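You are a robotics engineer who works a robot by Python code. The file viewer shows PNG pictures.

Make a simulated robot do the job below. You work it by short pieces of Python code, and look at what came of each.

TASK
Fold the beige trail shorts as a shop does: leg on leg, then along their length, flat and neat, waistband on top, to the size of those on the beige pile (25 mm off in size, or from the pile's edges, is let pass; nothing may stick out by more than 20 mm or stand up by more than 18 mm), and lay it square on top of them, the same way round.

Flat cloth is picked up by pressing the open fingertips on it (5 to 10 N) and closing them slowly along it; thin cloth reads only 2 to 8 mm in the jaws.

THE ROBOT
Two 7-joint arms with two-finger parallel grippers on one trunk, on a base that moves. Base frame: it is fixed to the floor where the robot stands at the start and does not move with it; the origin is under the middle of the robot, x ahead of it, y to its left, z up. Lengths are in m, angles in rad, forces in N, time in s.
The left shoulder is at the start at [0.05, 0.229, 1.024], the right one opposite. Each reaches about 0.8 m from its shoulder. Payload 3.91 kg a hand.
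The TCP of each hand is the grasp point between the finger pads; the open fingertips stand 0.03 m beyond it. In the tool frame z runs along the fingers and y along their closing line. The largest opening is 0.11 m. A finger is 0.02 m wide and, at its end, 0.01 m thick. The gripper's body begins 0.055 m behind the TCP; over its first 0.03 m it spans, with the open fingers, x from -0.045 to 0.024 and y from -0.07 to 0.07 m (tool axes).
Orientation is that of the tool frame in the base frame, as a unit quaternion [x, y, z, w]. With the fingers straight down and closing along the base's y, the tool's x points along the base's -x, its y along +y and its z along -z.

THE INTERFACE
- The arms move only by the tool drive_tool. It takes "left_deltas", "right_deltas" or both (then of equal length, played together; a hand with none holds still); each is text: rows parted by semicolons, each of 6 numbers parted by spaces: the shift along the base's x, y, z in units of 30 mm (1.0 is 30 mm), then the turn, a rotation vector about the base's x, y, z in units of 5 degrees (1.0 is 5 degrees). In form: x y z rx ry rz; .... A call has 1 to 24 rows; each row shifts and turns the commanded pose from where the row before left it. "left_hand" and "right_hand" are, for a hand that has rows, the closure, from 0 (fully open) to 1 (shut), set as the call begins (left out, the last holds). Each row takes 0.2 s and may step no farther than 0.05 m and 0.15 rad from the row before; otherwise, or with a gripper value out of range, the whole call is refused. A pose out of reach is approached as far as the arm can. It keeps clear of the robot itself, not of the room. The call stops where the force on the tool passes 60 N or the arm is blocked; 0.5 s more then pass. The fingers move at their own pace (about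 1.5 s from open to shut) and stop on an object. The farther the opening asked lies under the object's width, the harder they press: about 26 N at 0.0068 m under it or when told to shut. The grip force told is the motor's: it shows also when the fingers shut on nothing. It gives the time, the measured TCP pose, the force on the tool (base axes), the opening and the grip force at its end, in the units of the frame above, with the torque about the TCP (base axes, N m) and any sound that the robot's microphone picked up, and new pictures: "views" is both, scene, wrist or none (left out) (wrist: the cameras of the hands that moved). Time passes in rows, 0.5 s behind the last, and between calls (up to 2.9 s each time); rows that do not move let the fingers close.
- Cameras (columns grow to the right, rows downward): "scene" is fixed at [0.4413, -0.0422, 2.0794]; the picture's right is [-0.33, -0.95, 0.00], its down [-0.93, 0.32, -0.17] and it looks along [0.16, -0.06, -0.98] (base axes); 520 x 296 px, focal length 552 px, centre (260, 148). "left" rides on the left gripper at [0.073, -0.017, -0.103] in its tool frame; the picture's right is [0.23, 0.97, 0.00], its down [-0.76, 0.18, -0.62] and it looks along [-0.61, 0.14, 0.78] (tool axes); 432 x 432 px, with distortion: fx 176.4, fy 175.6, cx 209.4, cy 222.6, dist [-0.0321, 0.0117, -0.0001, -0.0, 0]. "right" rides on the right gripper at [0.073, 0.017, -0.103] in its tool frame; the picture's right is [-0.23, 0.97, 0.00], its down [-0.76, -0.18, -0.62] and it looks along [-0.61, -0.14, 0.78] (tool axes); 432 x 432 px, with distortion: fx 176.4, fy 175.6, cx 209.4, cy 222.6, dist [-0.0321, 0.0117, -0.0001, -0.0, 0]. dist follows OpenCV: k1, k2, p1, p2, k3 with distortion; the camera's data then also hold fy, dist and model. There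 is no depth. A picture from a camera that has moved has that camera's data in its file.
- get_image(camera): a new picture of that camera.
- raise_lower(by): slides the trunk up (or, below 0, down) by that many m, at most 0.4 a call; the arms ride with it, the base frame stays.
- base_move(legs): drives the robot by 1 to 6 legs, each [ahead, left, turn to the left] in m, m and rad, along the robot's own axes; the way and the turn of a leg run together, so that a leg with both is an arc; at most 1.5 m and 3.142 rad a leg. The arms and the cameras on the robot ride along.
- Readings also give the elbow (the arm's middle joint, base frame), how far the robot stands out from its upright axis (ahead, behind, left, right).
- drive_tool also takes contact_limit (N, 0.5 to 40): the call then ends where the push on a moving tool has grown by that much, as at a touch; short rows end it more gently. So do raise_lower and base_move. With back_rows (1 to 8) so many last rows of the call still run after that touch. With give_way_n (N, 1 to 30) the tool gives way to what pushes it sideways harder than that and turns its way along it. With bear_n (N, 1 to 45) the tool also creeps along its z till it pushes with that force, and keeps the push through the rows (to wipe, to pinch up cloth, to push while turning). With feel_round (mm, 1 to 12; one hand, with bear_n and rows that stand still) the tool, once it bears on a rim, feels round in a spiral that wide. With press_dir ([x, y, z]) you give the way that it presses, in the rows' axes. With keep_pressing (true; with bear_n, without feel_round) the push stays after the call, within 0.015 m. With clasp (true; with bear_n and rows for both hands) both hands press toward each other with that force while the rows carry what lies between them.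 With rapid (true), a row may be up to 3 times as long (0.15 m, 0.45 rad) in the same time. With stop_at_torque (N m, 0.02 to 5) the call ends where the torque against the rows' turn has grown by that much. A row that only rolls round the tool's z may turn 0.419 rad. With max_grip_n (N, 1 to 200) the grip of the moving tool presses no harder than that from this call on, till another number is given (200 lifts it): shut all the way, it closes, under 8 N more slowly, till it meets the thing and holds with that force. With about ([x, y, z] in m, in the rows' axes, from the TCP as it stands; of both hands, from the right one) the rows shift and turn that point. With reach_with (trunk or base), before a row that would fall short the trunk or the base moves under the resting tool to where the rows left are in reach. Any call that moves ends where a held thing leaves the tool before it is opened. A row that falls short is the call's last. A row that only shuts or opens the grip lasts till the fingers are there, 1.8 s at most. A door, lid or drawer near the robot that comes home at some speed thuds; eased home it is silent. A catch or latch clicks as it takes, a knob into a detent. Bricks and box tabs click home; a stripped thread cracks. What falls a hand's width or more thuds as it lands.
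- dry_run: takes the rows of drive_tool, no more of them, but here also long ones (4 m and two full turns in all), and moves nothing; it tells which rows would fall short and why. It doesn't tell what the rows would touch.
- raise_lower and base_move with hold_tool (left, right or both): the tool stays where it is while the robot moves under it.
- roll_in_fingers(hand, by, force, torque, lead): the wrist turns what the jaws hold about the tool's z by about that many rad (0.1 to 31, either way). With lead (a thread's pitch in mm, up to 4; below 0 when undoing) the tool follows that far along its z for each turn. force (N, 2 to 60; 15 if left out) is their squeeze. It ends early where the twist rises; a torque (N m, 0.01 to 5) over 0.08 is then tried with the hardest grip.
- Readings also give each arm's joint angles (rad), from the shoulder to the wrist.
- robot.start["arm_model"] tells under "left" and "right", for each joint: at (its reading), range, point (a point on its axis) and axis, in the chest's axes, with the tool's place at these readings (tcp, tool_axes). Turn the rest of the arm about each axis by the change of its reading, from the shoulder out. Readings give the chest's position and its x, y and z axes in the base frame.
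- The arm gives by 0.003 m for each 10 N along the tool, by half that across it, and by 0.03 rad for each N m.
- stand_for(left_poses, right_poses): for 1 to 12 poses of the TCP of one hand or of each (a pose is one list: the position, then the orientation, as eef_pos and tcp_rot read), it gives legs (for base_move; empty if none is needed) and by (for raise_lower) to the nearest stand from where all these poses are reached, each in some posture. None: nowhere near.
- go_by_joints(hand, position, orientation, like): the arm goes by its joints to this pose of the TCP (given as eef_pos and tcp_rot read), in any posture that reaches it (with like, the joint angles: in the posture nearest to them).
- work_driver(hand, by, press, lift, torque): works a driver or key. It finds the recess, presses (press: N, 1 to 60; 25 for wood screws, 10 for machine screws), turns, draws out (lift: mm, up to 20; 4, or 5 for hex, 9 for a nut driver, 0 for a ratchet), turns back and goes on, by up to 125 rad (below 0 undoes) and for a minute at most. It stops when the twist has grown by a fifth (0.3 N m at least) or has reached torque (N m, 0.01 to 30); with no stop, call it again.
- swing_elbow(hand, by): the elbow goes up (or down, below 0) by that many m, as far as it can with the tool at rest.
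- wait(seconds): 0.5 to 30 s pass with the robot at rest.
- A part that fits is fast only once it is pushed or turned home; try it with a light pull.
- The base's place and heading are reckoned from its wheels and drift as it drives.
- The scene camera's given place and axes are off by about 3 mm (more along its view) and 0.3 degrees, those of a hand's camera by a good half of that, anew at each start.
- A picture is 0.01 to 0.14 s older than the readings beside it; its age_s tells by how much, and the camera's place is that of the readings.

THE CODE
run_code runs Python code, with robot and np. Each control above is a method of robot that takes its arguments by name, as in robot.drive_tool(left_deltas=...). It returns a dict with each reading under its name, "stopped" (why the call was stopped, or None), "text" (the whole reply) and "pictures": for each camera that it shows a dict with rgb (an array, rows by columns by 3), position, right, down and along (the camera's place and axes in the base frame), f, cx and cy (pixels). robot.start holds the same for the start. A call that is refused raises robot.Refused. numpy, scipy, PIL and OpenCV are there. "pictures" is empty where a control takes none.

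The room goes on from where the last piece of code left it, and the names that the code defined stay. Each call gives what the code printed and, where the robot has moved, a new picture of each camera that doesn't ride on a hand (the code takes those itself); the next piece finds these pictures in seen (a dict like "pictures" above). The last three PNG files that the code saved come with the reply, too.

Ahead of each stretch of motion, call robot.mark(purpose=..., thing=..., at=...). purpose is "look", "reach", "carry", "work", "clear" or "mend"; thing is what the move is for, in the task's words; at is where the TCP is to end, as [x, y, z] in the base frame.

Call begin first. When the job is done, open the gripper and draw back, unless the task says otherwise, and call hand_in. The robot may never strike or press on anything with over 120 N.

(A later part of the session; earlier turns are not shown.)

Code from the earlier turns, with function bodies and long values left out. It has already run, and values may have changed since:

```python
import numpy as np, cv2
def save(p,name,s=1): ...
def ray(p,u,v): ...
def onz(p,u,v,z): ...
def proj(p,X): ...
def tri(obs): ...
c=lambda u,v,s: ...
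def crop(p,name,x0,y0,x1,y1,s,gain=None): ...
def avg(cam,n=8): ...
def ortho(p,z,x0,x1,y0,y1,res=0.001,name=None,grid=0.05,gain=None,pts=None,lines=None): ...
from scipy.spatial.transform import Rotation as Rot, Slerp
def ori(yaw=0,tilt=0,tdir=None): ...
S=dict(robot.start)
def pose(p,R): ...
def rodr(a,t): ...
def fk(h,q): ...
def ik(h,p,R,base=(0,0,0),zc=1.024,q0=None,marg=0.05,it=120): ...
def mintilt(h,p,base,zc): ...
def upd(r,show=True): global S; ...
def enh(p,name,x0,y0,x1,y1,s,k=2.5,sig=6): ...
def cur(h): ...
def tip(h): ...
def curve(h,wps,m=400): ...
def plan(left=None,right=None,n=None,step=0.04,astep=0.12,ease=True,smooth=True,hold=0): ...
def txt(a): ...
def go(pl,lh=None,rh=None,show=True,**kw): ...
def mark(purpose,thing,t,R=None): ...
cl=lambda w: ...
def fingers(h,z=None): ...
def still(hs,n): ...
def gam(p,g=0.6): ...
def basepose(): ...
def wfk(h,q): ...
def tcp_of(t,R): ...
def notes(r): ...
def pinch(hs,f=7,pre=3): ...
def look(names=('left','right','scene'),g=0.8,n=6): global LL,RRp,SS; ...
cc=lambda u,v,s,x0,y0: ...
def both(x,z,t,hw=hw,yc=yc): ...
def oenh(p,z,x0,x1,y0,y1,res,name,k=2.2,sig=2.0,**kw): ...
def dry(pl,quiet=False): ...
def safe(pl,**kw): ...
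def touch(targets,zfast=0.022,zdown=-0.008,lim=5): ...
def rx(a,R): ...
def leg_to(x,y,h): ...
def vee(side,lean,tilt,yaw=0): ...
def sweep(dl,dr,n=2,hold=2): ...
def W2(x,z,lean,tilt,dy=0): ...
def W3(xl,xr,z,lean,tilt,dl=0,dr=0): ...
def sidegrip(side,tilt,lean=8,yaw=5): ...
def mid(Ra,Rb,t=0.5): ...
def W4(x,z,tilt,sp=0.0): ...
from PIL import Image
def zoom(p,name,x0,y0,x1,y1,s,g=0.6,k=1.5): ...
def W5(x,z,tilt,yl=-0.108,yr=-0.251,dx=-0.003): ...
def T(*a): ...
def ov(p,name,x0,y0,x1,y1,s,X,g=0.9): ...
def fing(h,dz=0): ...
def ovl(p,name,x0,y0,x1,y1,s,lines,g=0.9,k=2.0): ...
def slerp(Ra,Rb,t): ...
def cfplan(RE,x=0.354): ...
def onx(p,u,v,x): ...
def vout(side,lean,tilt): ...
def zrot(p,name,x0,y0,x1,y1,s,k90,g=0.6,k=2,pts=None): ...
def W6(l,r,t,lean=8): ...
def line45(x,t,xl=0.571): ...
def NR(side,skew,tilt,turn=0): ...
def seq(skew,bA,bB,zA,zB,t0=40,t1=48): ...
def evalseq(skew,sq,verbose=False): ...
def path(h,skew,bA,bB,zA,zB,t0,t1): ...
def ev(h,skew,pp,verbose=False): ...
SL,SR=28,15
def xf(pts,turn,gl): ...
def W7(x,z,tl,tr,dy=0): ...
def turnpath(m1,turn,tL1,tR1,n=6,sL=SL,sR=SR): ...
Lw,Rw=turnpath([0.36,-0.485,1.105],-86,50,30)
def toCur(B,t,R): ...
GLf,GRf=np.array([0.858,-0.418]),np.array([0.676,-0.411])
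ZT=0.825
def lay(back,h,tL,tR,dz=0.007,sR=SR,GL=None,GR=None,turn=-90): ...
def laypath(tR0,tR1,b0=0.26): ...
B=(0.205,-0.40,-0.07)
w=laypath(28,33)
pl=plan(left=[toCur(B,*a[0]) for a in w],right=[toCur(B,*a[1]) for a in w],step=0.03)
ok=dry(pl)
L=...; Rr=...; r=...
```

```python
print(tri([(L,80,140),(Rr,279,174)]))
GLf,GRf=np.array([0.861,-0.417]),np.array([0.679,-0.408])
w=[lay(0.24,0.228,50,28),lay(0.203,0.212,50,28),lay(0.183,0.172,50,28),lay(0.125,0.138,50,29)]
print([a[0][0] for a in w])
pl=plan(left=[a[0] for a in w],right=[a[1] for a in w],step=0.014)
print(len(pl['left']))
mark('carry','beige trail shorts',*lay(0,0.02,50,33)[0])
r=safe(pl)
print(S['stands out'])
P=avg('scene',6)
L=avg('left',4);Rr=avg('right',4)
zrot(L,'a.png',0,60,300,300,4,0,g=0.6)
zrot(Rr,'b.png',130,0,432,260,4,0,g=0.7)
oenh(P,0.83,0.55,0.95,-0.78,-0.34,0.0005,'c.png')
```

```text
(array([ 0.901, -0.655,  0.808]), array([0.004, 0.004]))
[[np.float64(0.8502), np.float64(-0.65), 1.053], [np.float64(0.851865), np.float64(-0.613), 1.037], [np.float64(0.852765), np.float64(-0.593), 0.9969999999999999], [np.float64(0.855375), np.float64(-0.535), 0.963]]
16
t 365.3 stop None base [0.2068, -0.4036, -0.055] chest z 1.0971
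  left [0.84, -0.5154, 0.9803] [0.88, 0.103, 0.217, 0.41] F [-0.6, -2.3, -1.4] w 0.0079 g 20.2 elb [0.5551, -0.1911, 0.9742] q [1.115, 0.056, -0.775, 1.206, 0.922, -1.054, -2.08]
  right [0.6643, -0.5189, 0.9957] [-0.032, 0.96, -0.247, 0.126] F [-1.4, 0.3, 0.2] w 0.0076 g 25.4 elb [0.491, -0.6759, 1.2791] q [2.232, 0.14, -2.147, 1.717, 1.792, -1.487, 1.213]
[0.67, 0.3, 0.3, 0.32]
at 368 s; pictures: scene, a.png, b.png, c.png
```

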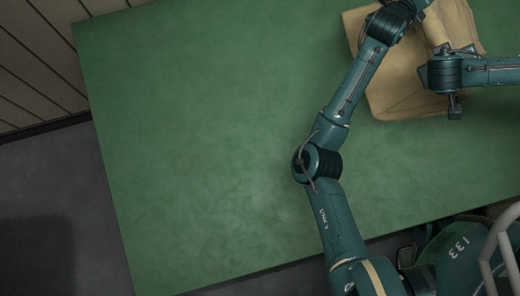

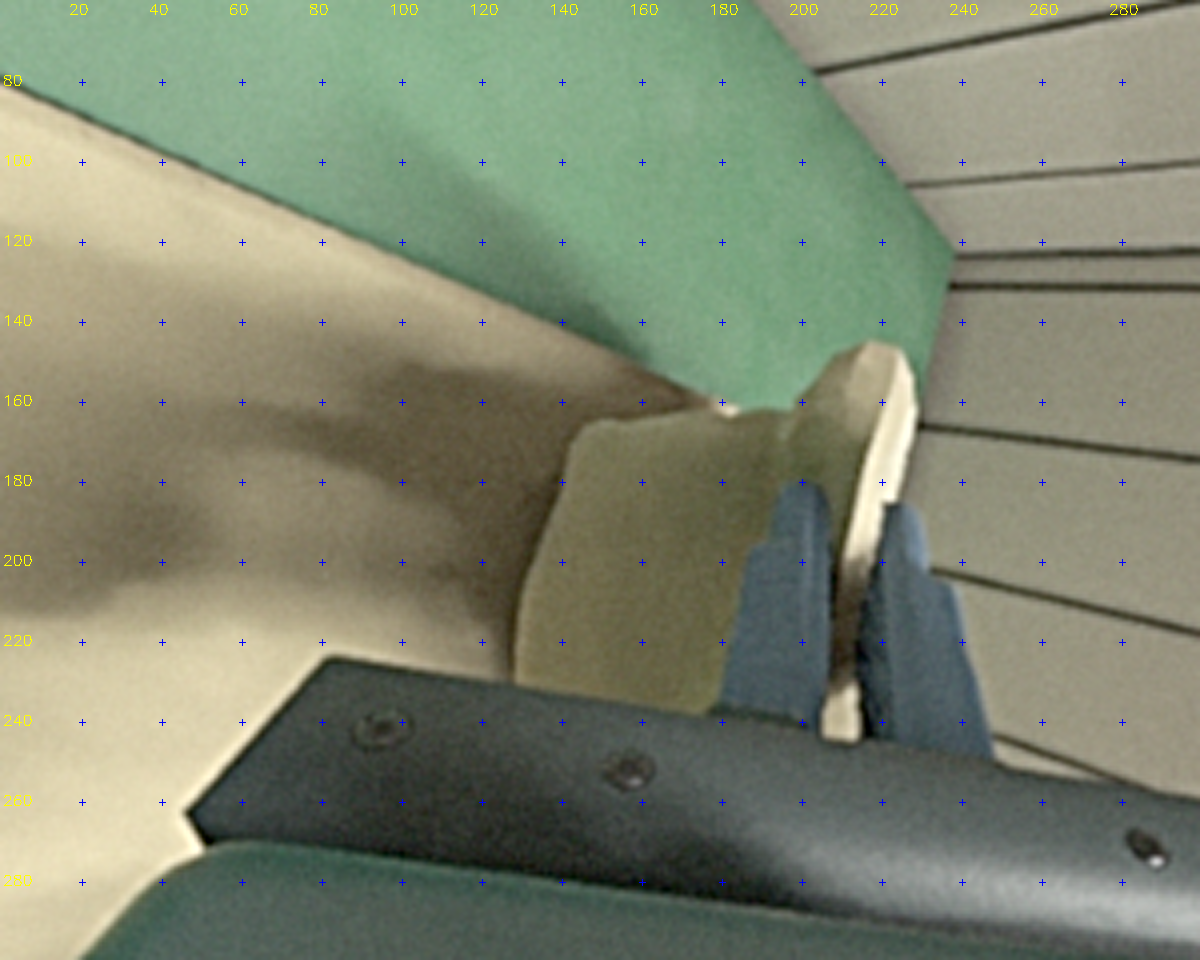

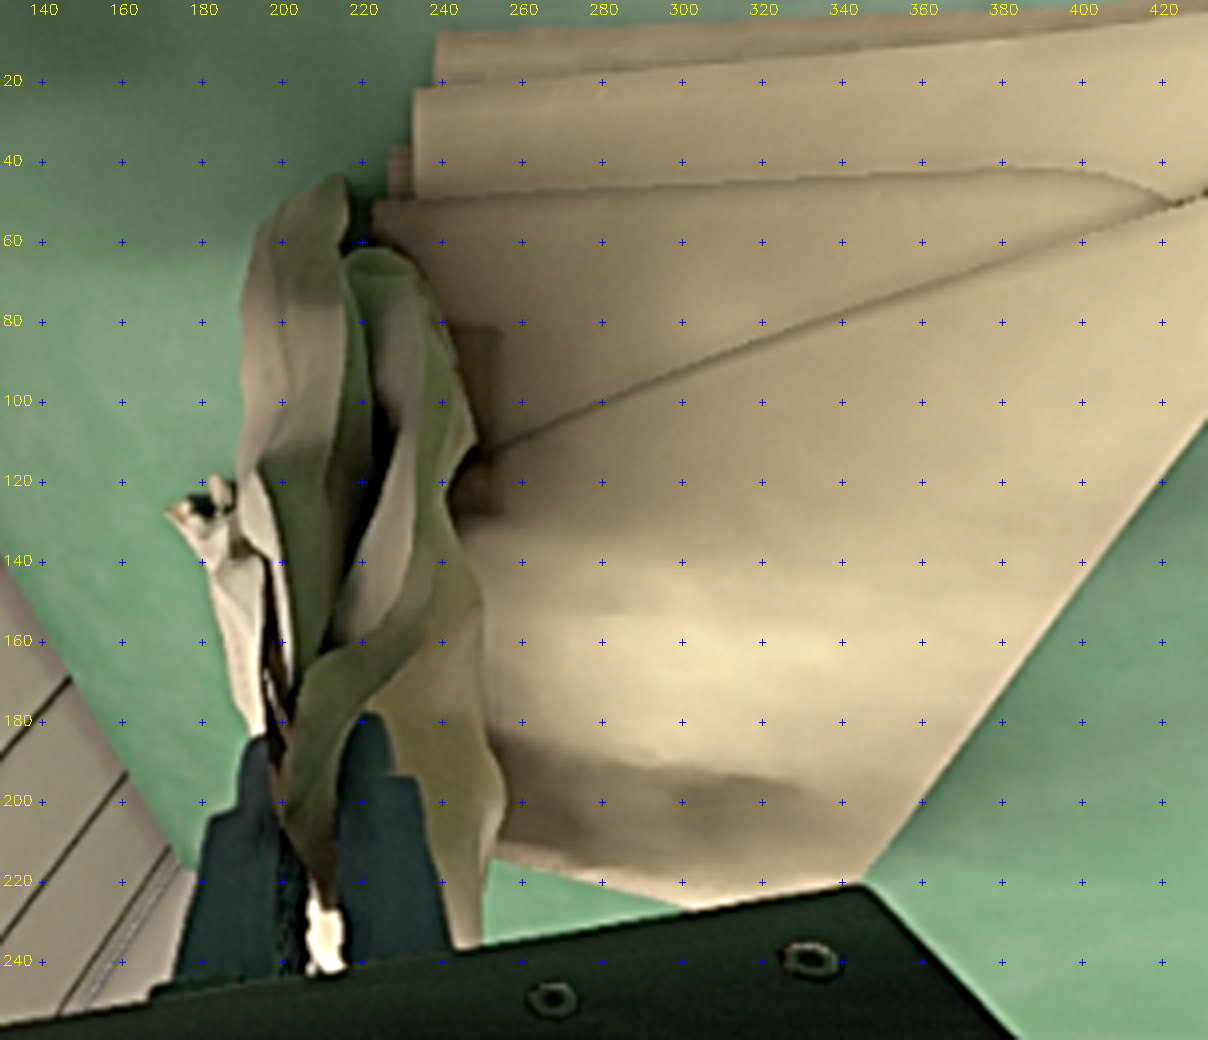

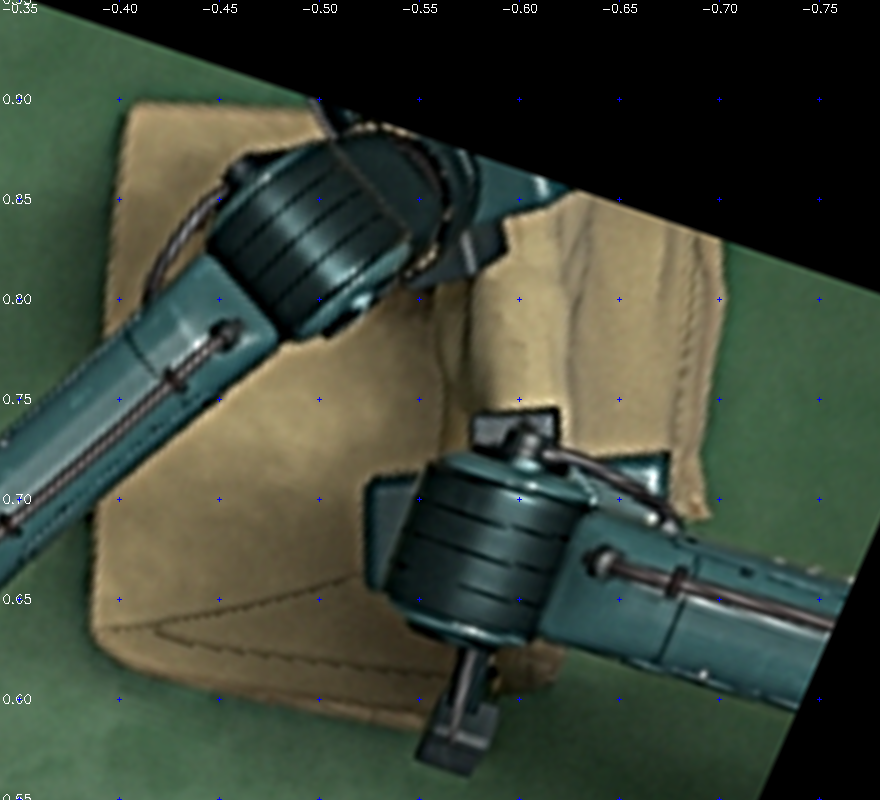

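```python
print(tip('left'),tip('right'))
L=avg('left',8);Rr=avg('right',8)
for uv in ((144,167),(137,190),(128,228)): print('L',uv,[onz(L,*uv,z) for z in (0.82,0.84)])
for uv in ((216,45),(226,62),(248,110),(241,125),(250,150),(256,200)): print('R',uv,[onz(Rr,*uv,z) for z in (0.82,0.84)])
oenh(L,0.822,0.7,0.96,-0.72,-0.42,0.0004,'a.png')
oenh(Rr,0.822,0.56,0.96,-0.74,-0.34,0.0004,'b.png')
zrot(Rr,'c.png',165,30,275,240,6,0,g=0.6,k=2.5)
```

```text
[ 0.854 -0.536  0.963] [ 0.672 -0.533  0.97 ]
L (144, 167) [array([ 0.872, -0.572,  0.82 ]), array([ 0.87 , -0.557,  0.84 ])]
L (137, 190) [array([ 0.838, -0.566,  0.82 ]), array([ 0.839, -0.552,  0.84 ])]
L (128, 228) [array([ 0.781, -0.559,  0.82 ]), array([ 0.788, -0.546,  0.84 ])]
R (216, 45) [array([ 0.604, -0.58 ,  0.82 ]), array([ 0.601, -0.57 ,  0.84 ])]
R (226, 62) [array([ 0.62, -0.57,  0.82]), array([ 0.615, -0.561,  0.84 ])]
R (248, 110) [array([ 0.671, -0.548,  0.82 ]), array([ 0.662, -0.541,  0.84 ])]
R (241, 125) [array([ 0.691, -0.559,  0.82 ]), array([ 0.68 , -0.551,  0.84 ])]
R (250, 150) [array([ 0.729, -0.548,  0.82 ]), array([ 0.716, -0.541,  0.84 ])]
R (256, 200) [array([ 0.842, -0.54 ,  0.82 ]), array([ 0.819, -0.534,  0.84 ])]
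at 368 s; pictures: a.png, b.png, c.png
```

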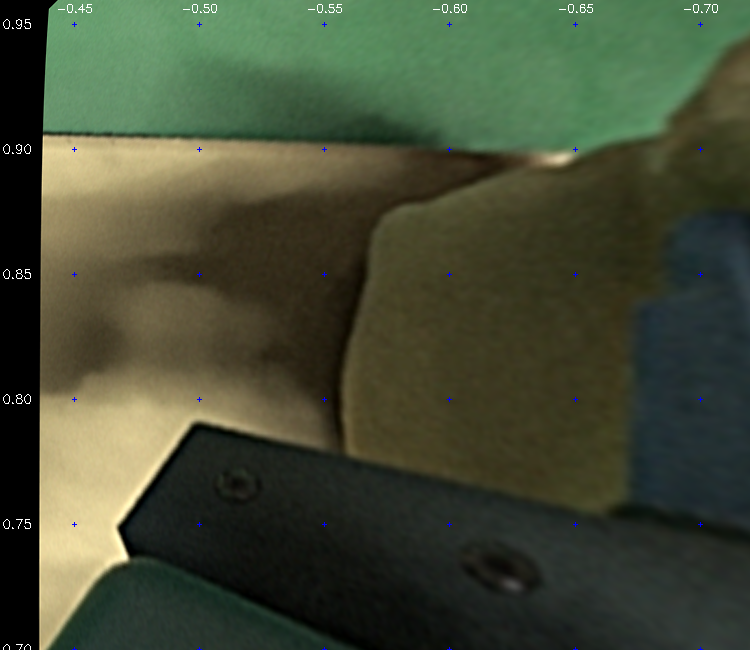

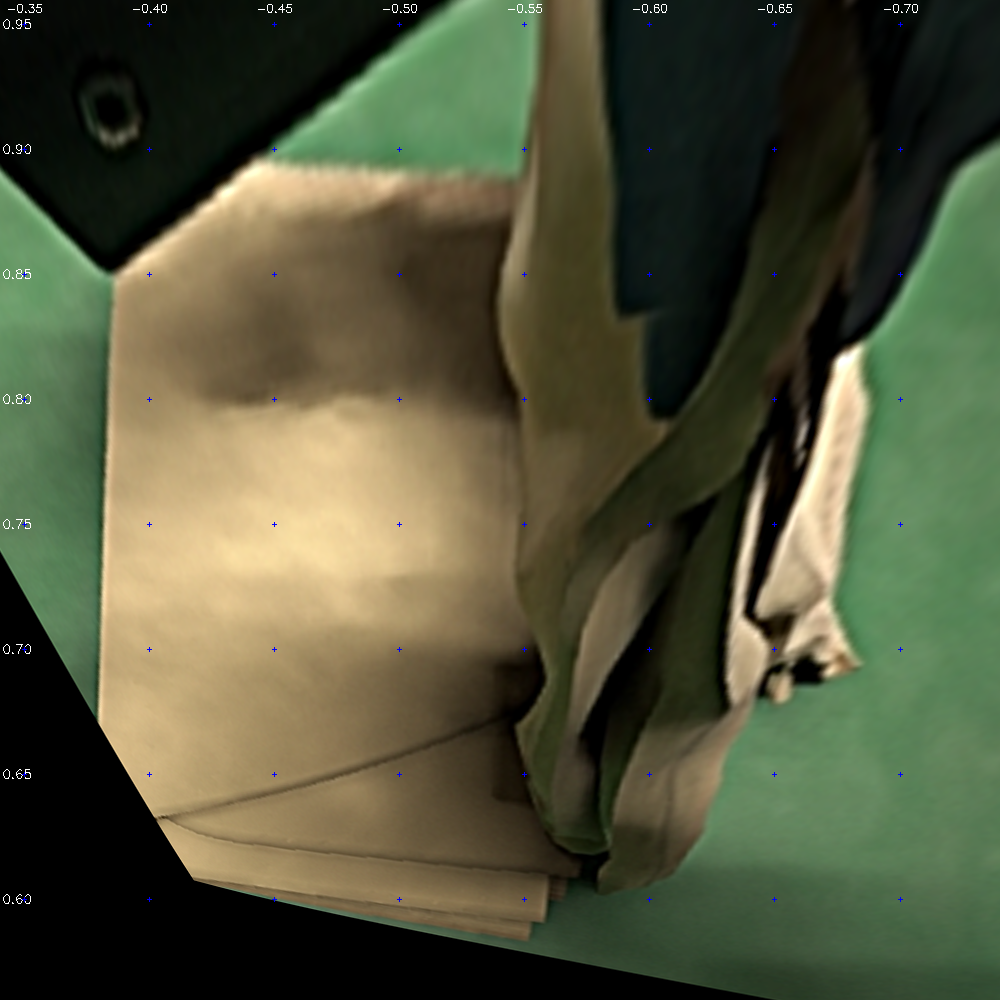

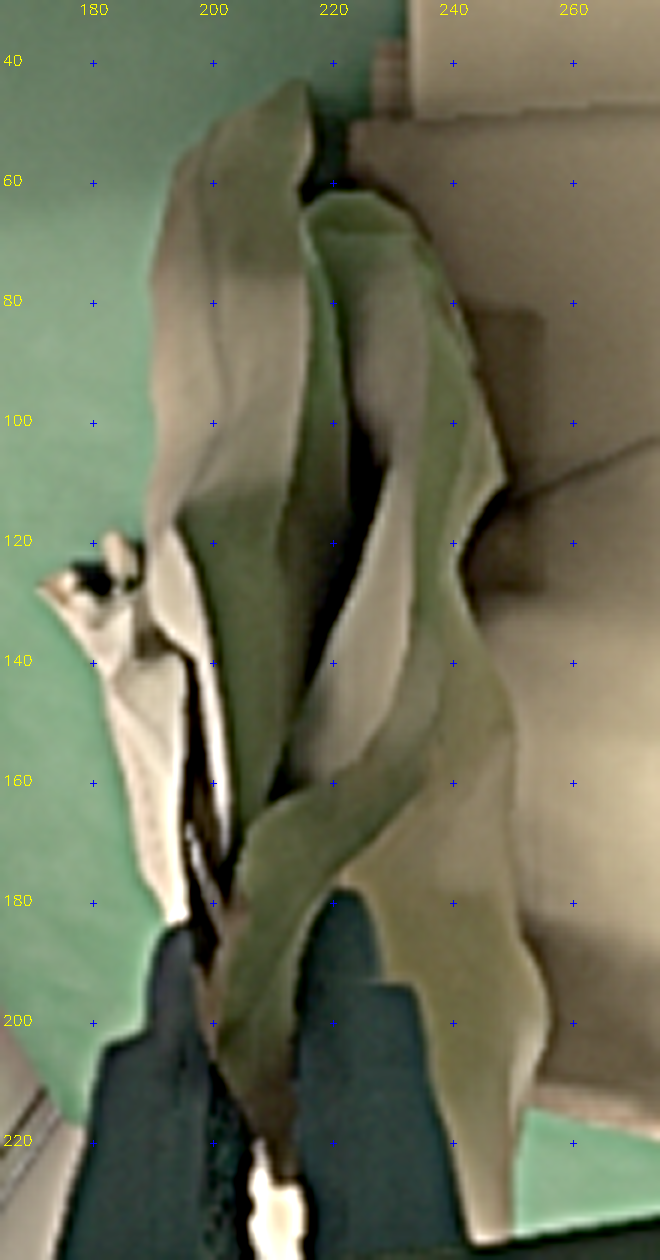

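```python
w=[lay(0.092,0.118,50,30),lay(0.058,0.078,50,32),lay(0.026,0.042,50,34),lay(0.0,0.023,50,35)]
pl=plan(left=[a[0] for a in w],right=[a[1] for a in w],step=0.014)
print(len(pl['left']))
r=safe(pl)
P=avg('scene',10)
L=avg('left',6);Rr=avg('right',6)
Image.fromarray(np.hstack([L['rgb'],Rr['rgb']]).astype(np.uint8)).resize((1728,864),Image.BICUBIC).save('b.png')
PILE=np.array([(0.636,-0.388),(0.80,-0.396),(0.90,-0.408),(0.889,-0.671),(0.701,-0.659),(0.70,-0.618),(0.685,-0.587),(0.61,-0.584),(0.592,-0.568),(0.615,-0.415),(0.636,-0.388)])
oenh(P,0.835,0.55,0.95,-0.74,-0.30,0.00045,'a.png',lines=[PILE])
oenh(Rr,0.833,0.55,0.95,-0.74,-0.30,0.00045,'c.png',lines=[PILE+[-0.003,0.014]])
```

```text
14
t 370.9 stop None base [0.2068, -0.4036, -0.055] chest z 1.0978
  left [0.847, -0.3946, 0.8649] [0.878, 0.102, 0.22, 0.412] F [-0.6, -3.5, -0.7] w 0.0079 g 21.0 elb [0.51, -0.1071, 0.913] q [0.853, 0.318, -0.714, 1.288, 1.103, -0.909, -2.384]
  right [0.671, -0.3917, 0.873] [-0.04, 0.945, -0.3, 0.124] F [-1.8, -0.6, 1.8] w 0.0079 g 25.5 elb [0.5349, -0.544, 1.1501] q [1.785, -0.297, -2.098, 1.237, 1.595, -1.641, 1.312]
at 373 s; pictures: scene, b.png, a.png, c.png
```

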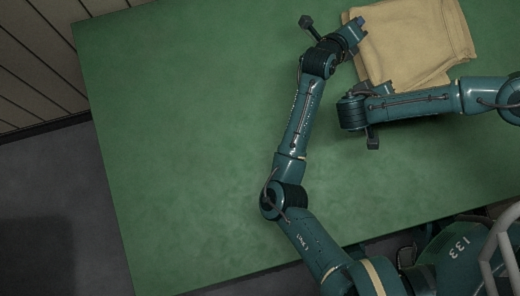

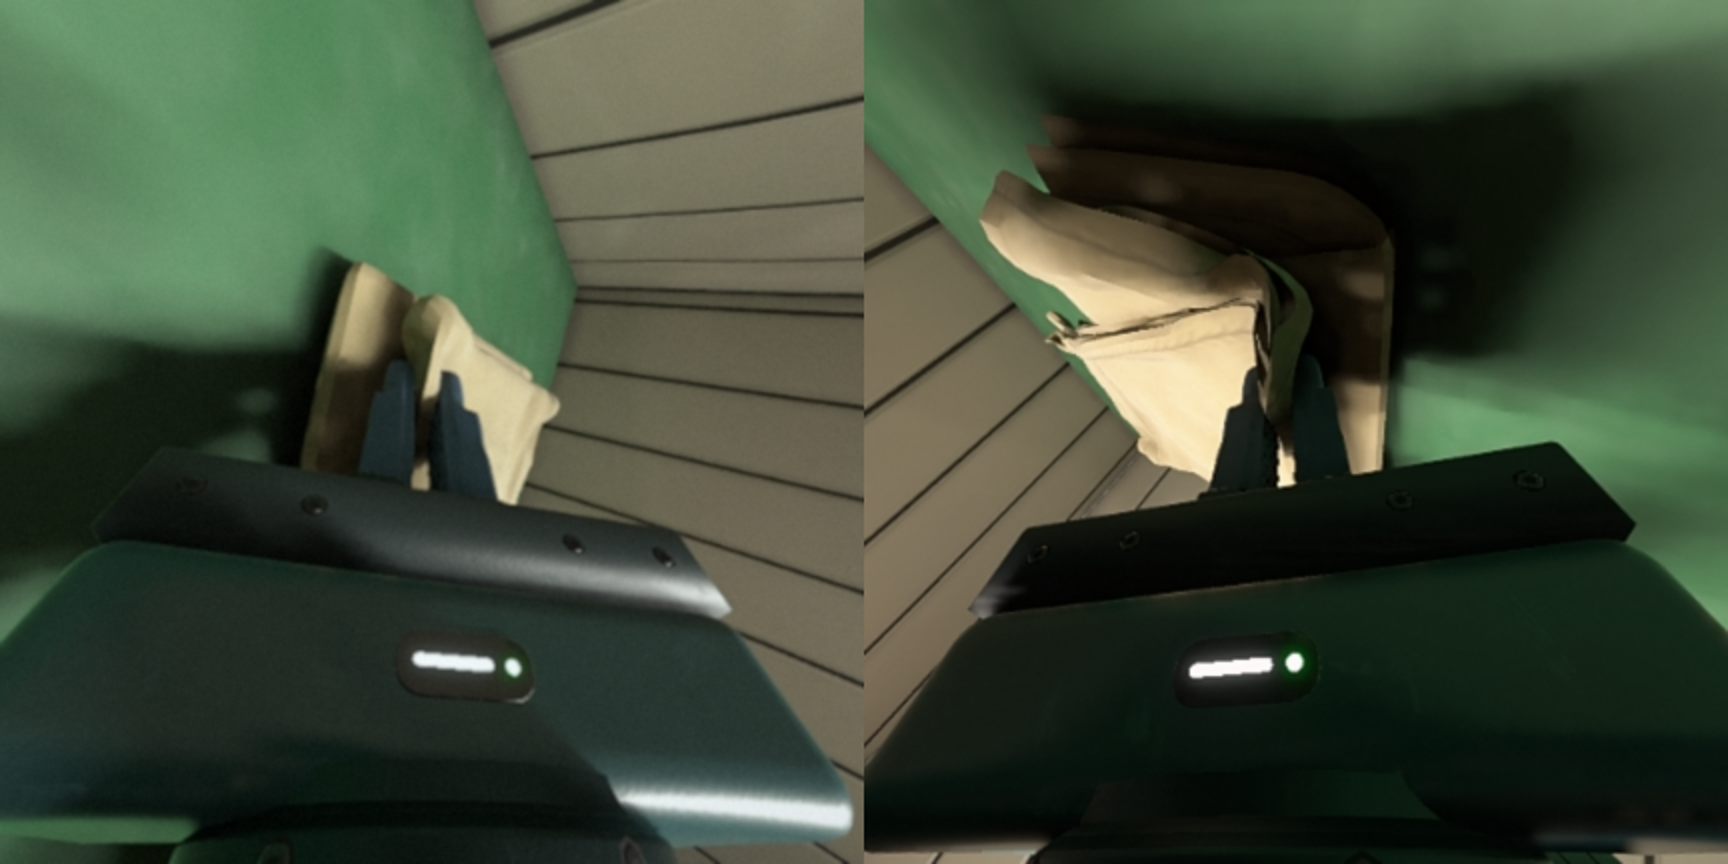

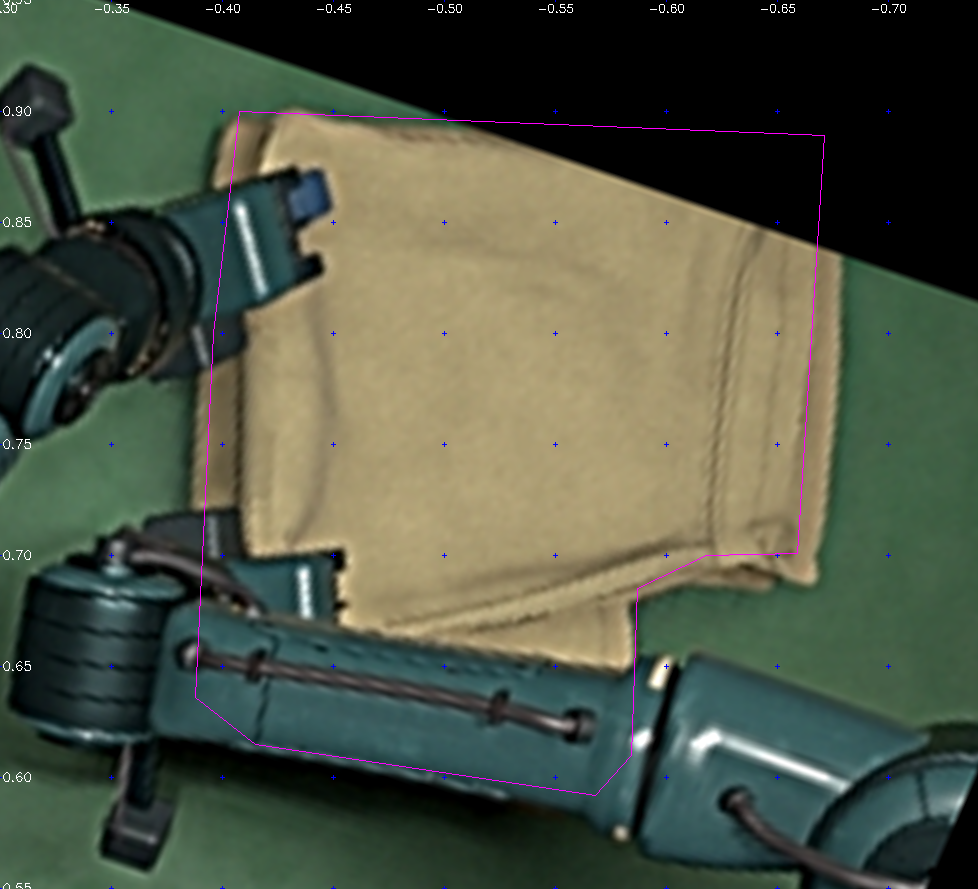

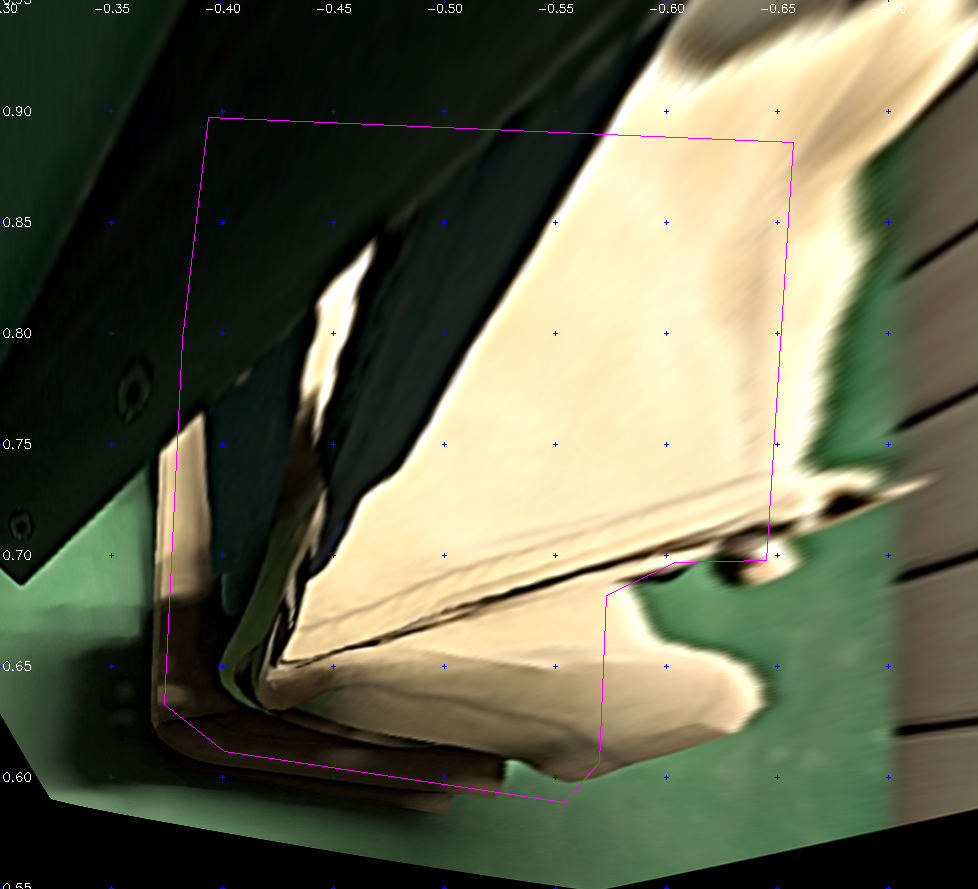

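```python
tl,tr=tip('left'),tip('right');print(tl,tr)
RLc,RRc=NR('left',SL,52,-88.5),NR('right',SR,37,-88.5)
pl=plan(left=[([0.862,-0.404,0.847],RLc)],right=[([0.68,-0.402,0.848],RRc)],step=0.005)
mark('carry','beige trail shorts',[0.862,-0.404,0.847],RLc)
r=safe(pl)
P=avg('scene',10)
L=avg('left',6);Rr=avg('right',6)
def pil(z):
    c_=np.array(P['position']); return c_[:2]+(PILE-c_[:2])*(c_[2]-z)/(c_[2]-0.825)
oenh(P,0.835,0.55,0.95,-0.74,-0.30,0.00045,'a.png',lines=[pil(0.835)])
zrot(L,'b.png',140,110,300,260,7,0,g=0.7)
zrot(Rr,'c.png',40,40,280,250,5,0,g=0.6)
```

```text
[ 0.861 -0.415  0.848] [ 0.679 -0.408  0.849]
t 374.0 stop None base [0.2068, -0.4036, -0.055] chest z 1.0979
  left [0.8475, -0.3843, 0.8637] [0.872, 0.116, 0.224, 0.419] F [-1.1, -3.7, -1.0] w 0.0079 g 20.4 elb [0.5038, -0.1001, 0.909] q [0.829, 0.339, -0.696, 1.311, 1.103, -0.89, -2.368]
  right [0.6715, -0.385, 0.8716] [-0.052, 0.94, -0.311, 0.128] F [-2.2, -0.2, 1.7] w 0.0079 g 25.6 elb [0.5359, -0.5391, 1.138] q [1.742, -0.312, -2.065, 1.204, 1.532, -1.689, 1.288]
at 374 s; pictures: scene, a.png, b.png, c.png
```

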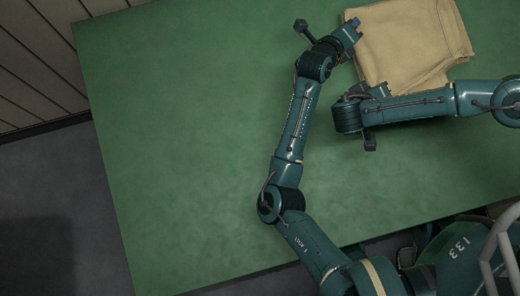

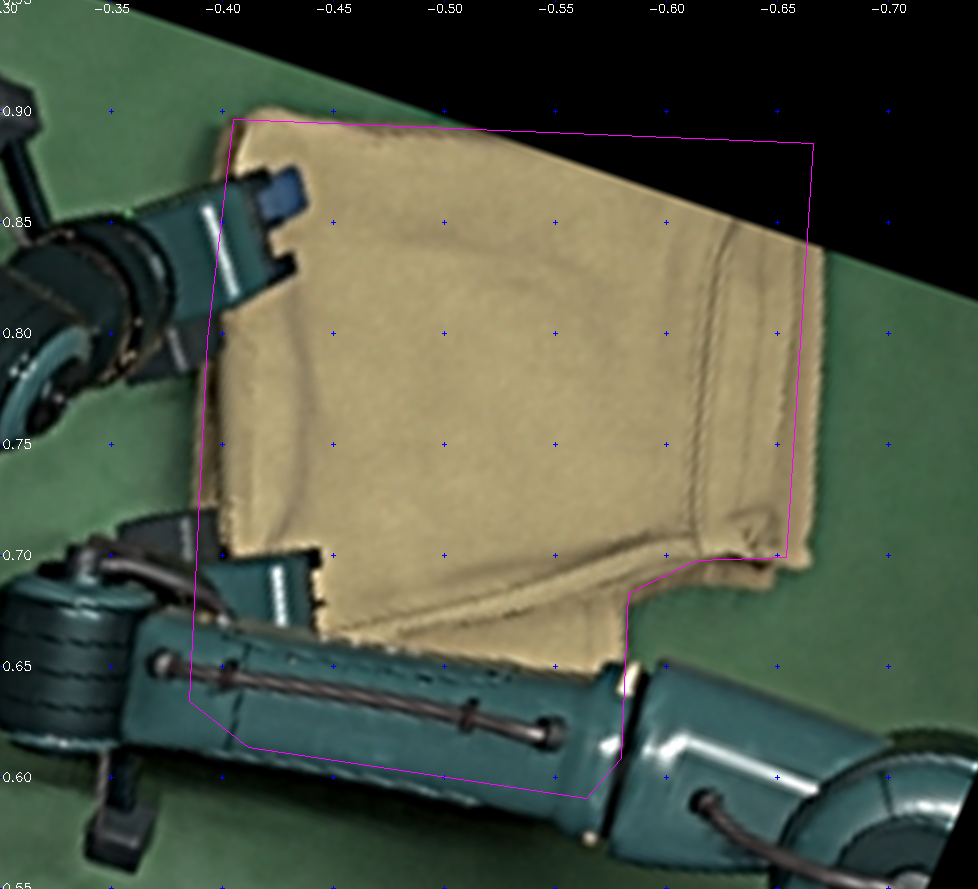

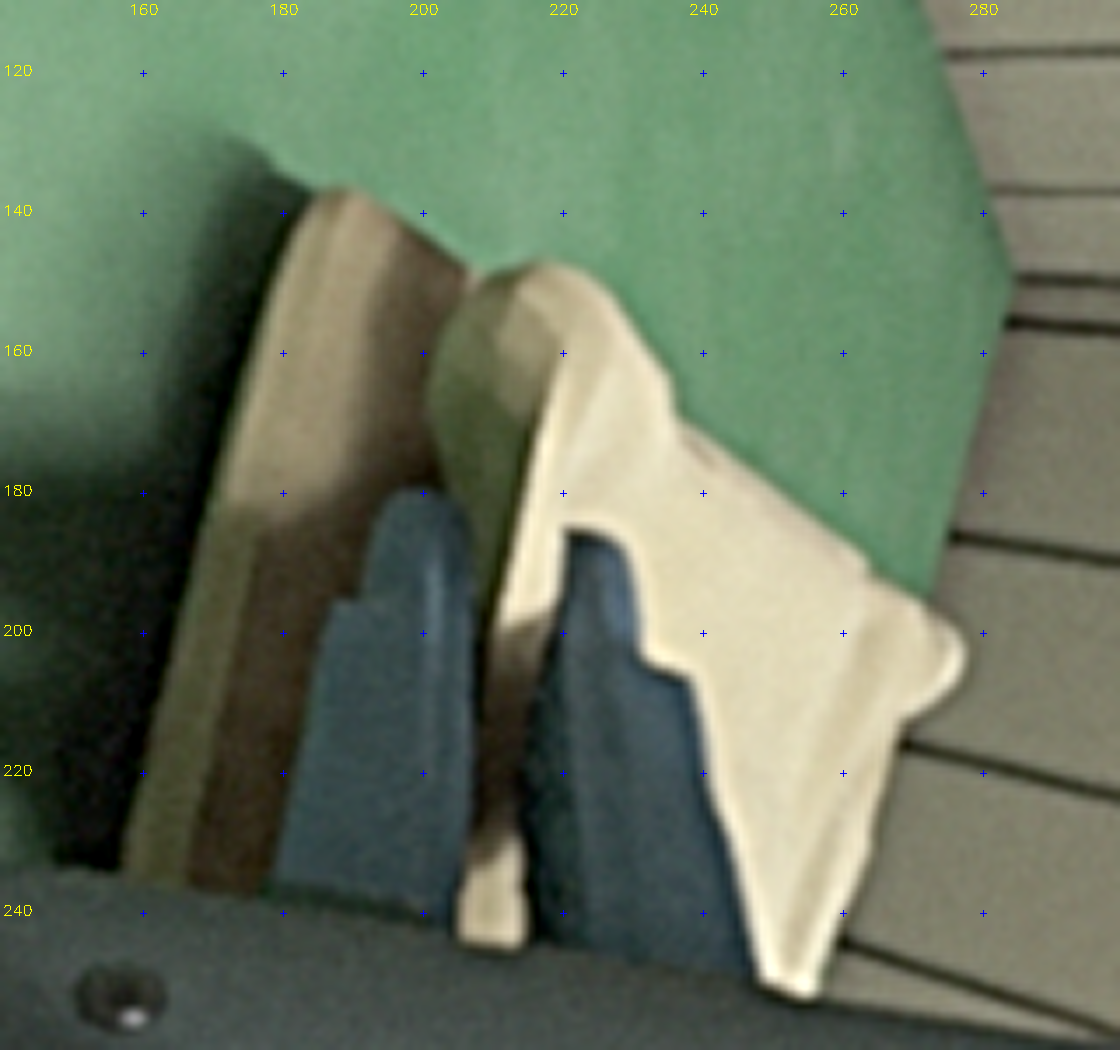

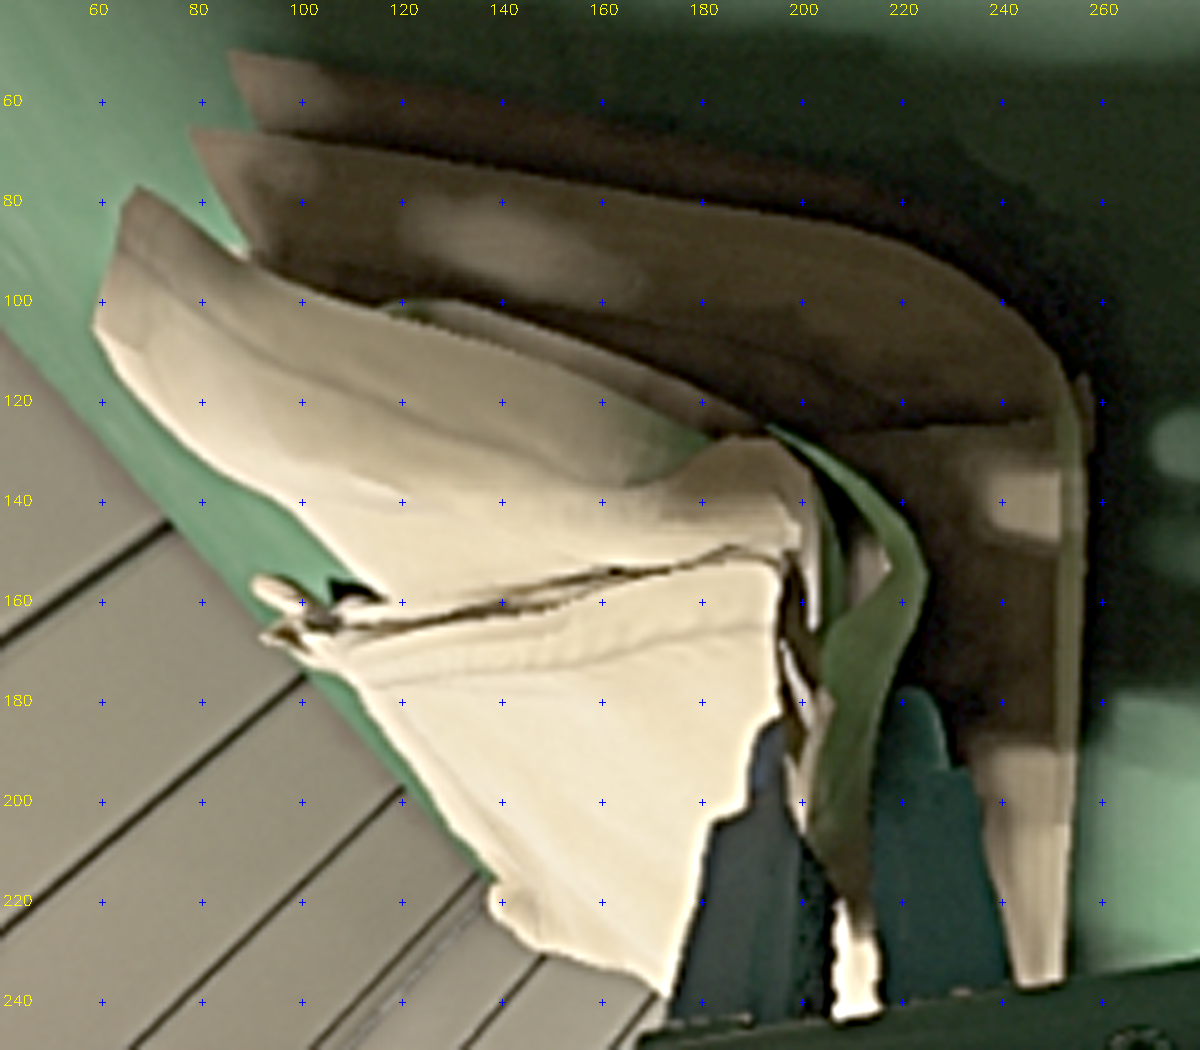

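```python
tl,tr=tip('left'),tip('right')
best=None
for tR in (37,32,26):
    pl=plan(left=[(tl+[-0.009,0.018,0.002],RLc),(tl+[-0.022,0.042,0.012],RLc),(tl+[-0.04,0.06,0.05],RLc)],
        right=[(tr+[-0.005,0.018,0.003],NR('right',SR,(37+tR)/2,-88.5)),(tr+[-0.012,0.04,0.016],NR('right',SR,tR,-88.5)),(tr+[-0.03,0.05,0.055],NR('right',SR,tR-6,-88.5))],step=0.012)
    if dry(pl,True): best=pl;break
for h in best: best[h]=np.vstack([np.zeros((2,6)),best[h]])
mark('clear','beige trail shorts',tl+[-0.04,0.06,0.05],RLc)
r=safe(best,lh=cl(0.026),rh=cl(0.026))
P=avg('scene',10)
L=avg('left',6);Rr=avg('right',6);LE,RE_=L,Rr
oenh(P,0.835,0.55,0.95,-0.74,-0.30,0.00045,'a.png',lines=[pil(0.835)])
zrot(L,'b.png',120,80,300,260,6,0,g=0.7)
zrot(Rr,'c.png',40,40,280,250,5,0,g=0.6)
```

```text
t 376.9 stop None base [0.2068, -0.4036, -0.055] chest z 1.0982
  left [0.8066, -0.3235, 0.9133] [0.87, 0.119, 0.222, 0.424] F [-0.9, -2.4, -1.1] w 0.0259 g 0.0 elb [0.4779, -0.0359, 0.916] q [0.77, 0.552, -0.613, 1.609, 1.18, -1.004, -2.26]
  right [0.6418, -0.3371, 0.9278] [-0.048, 0.954, -0.266, 0.131] F [-1.8, 0.3, 0.9] w 0.0259 g 0.0 elb [0.5299, -0.5289, 1.154] q [1.785, -0.342, -1.855, 1.218, 1.534, -1.803, 1.335]
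at 377 s; pictures: scene, a.png, b.png, c.png
```

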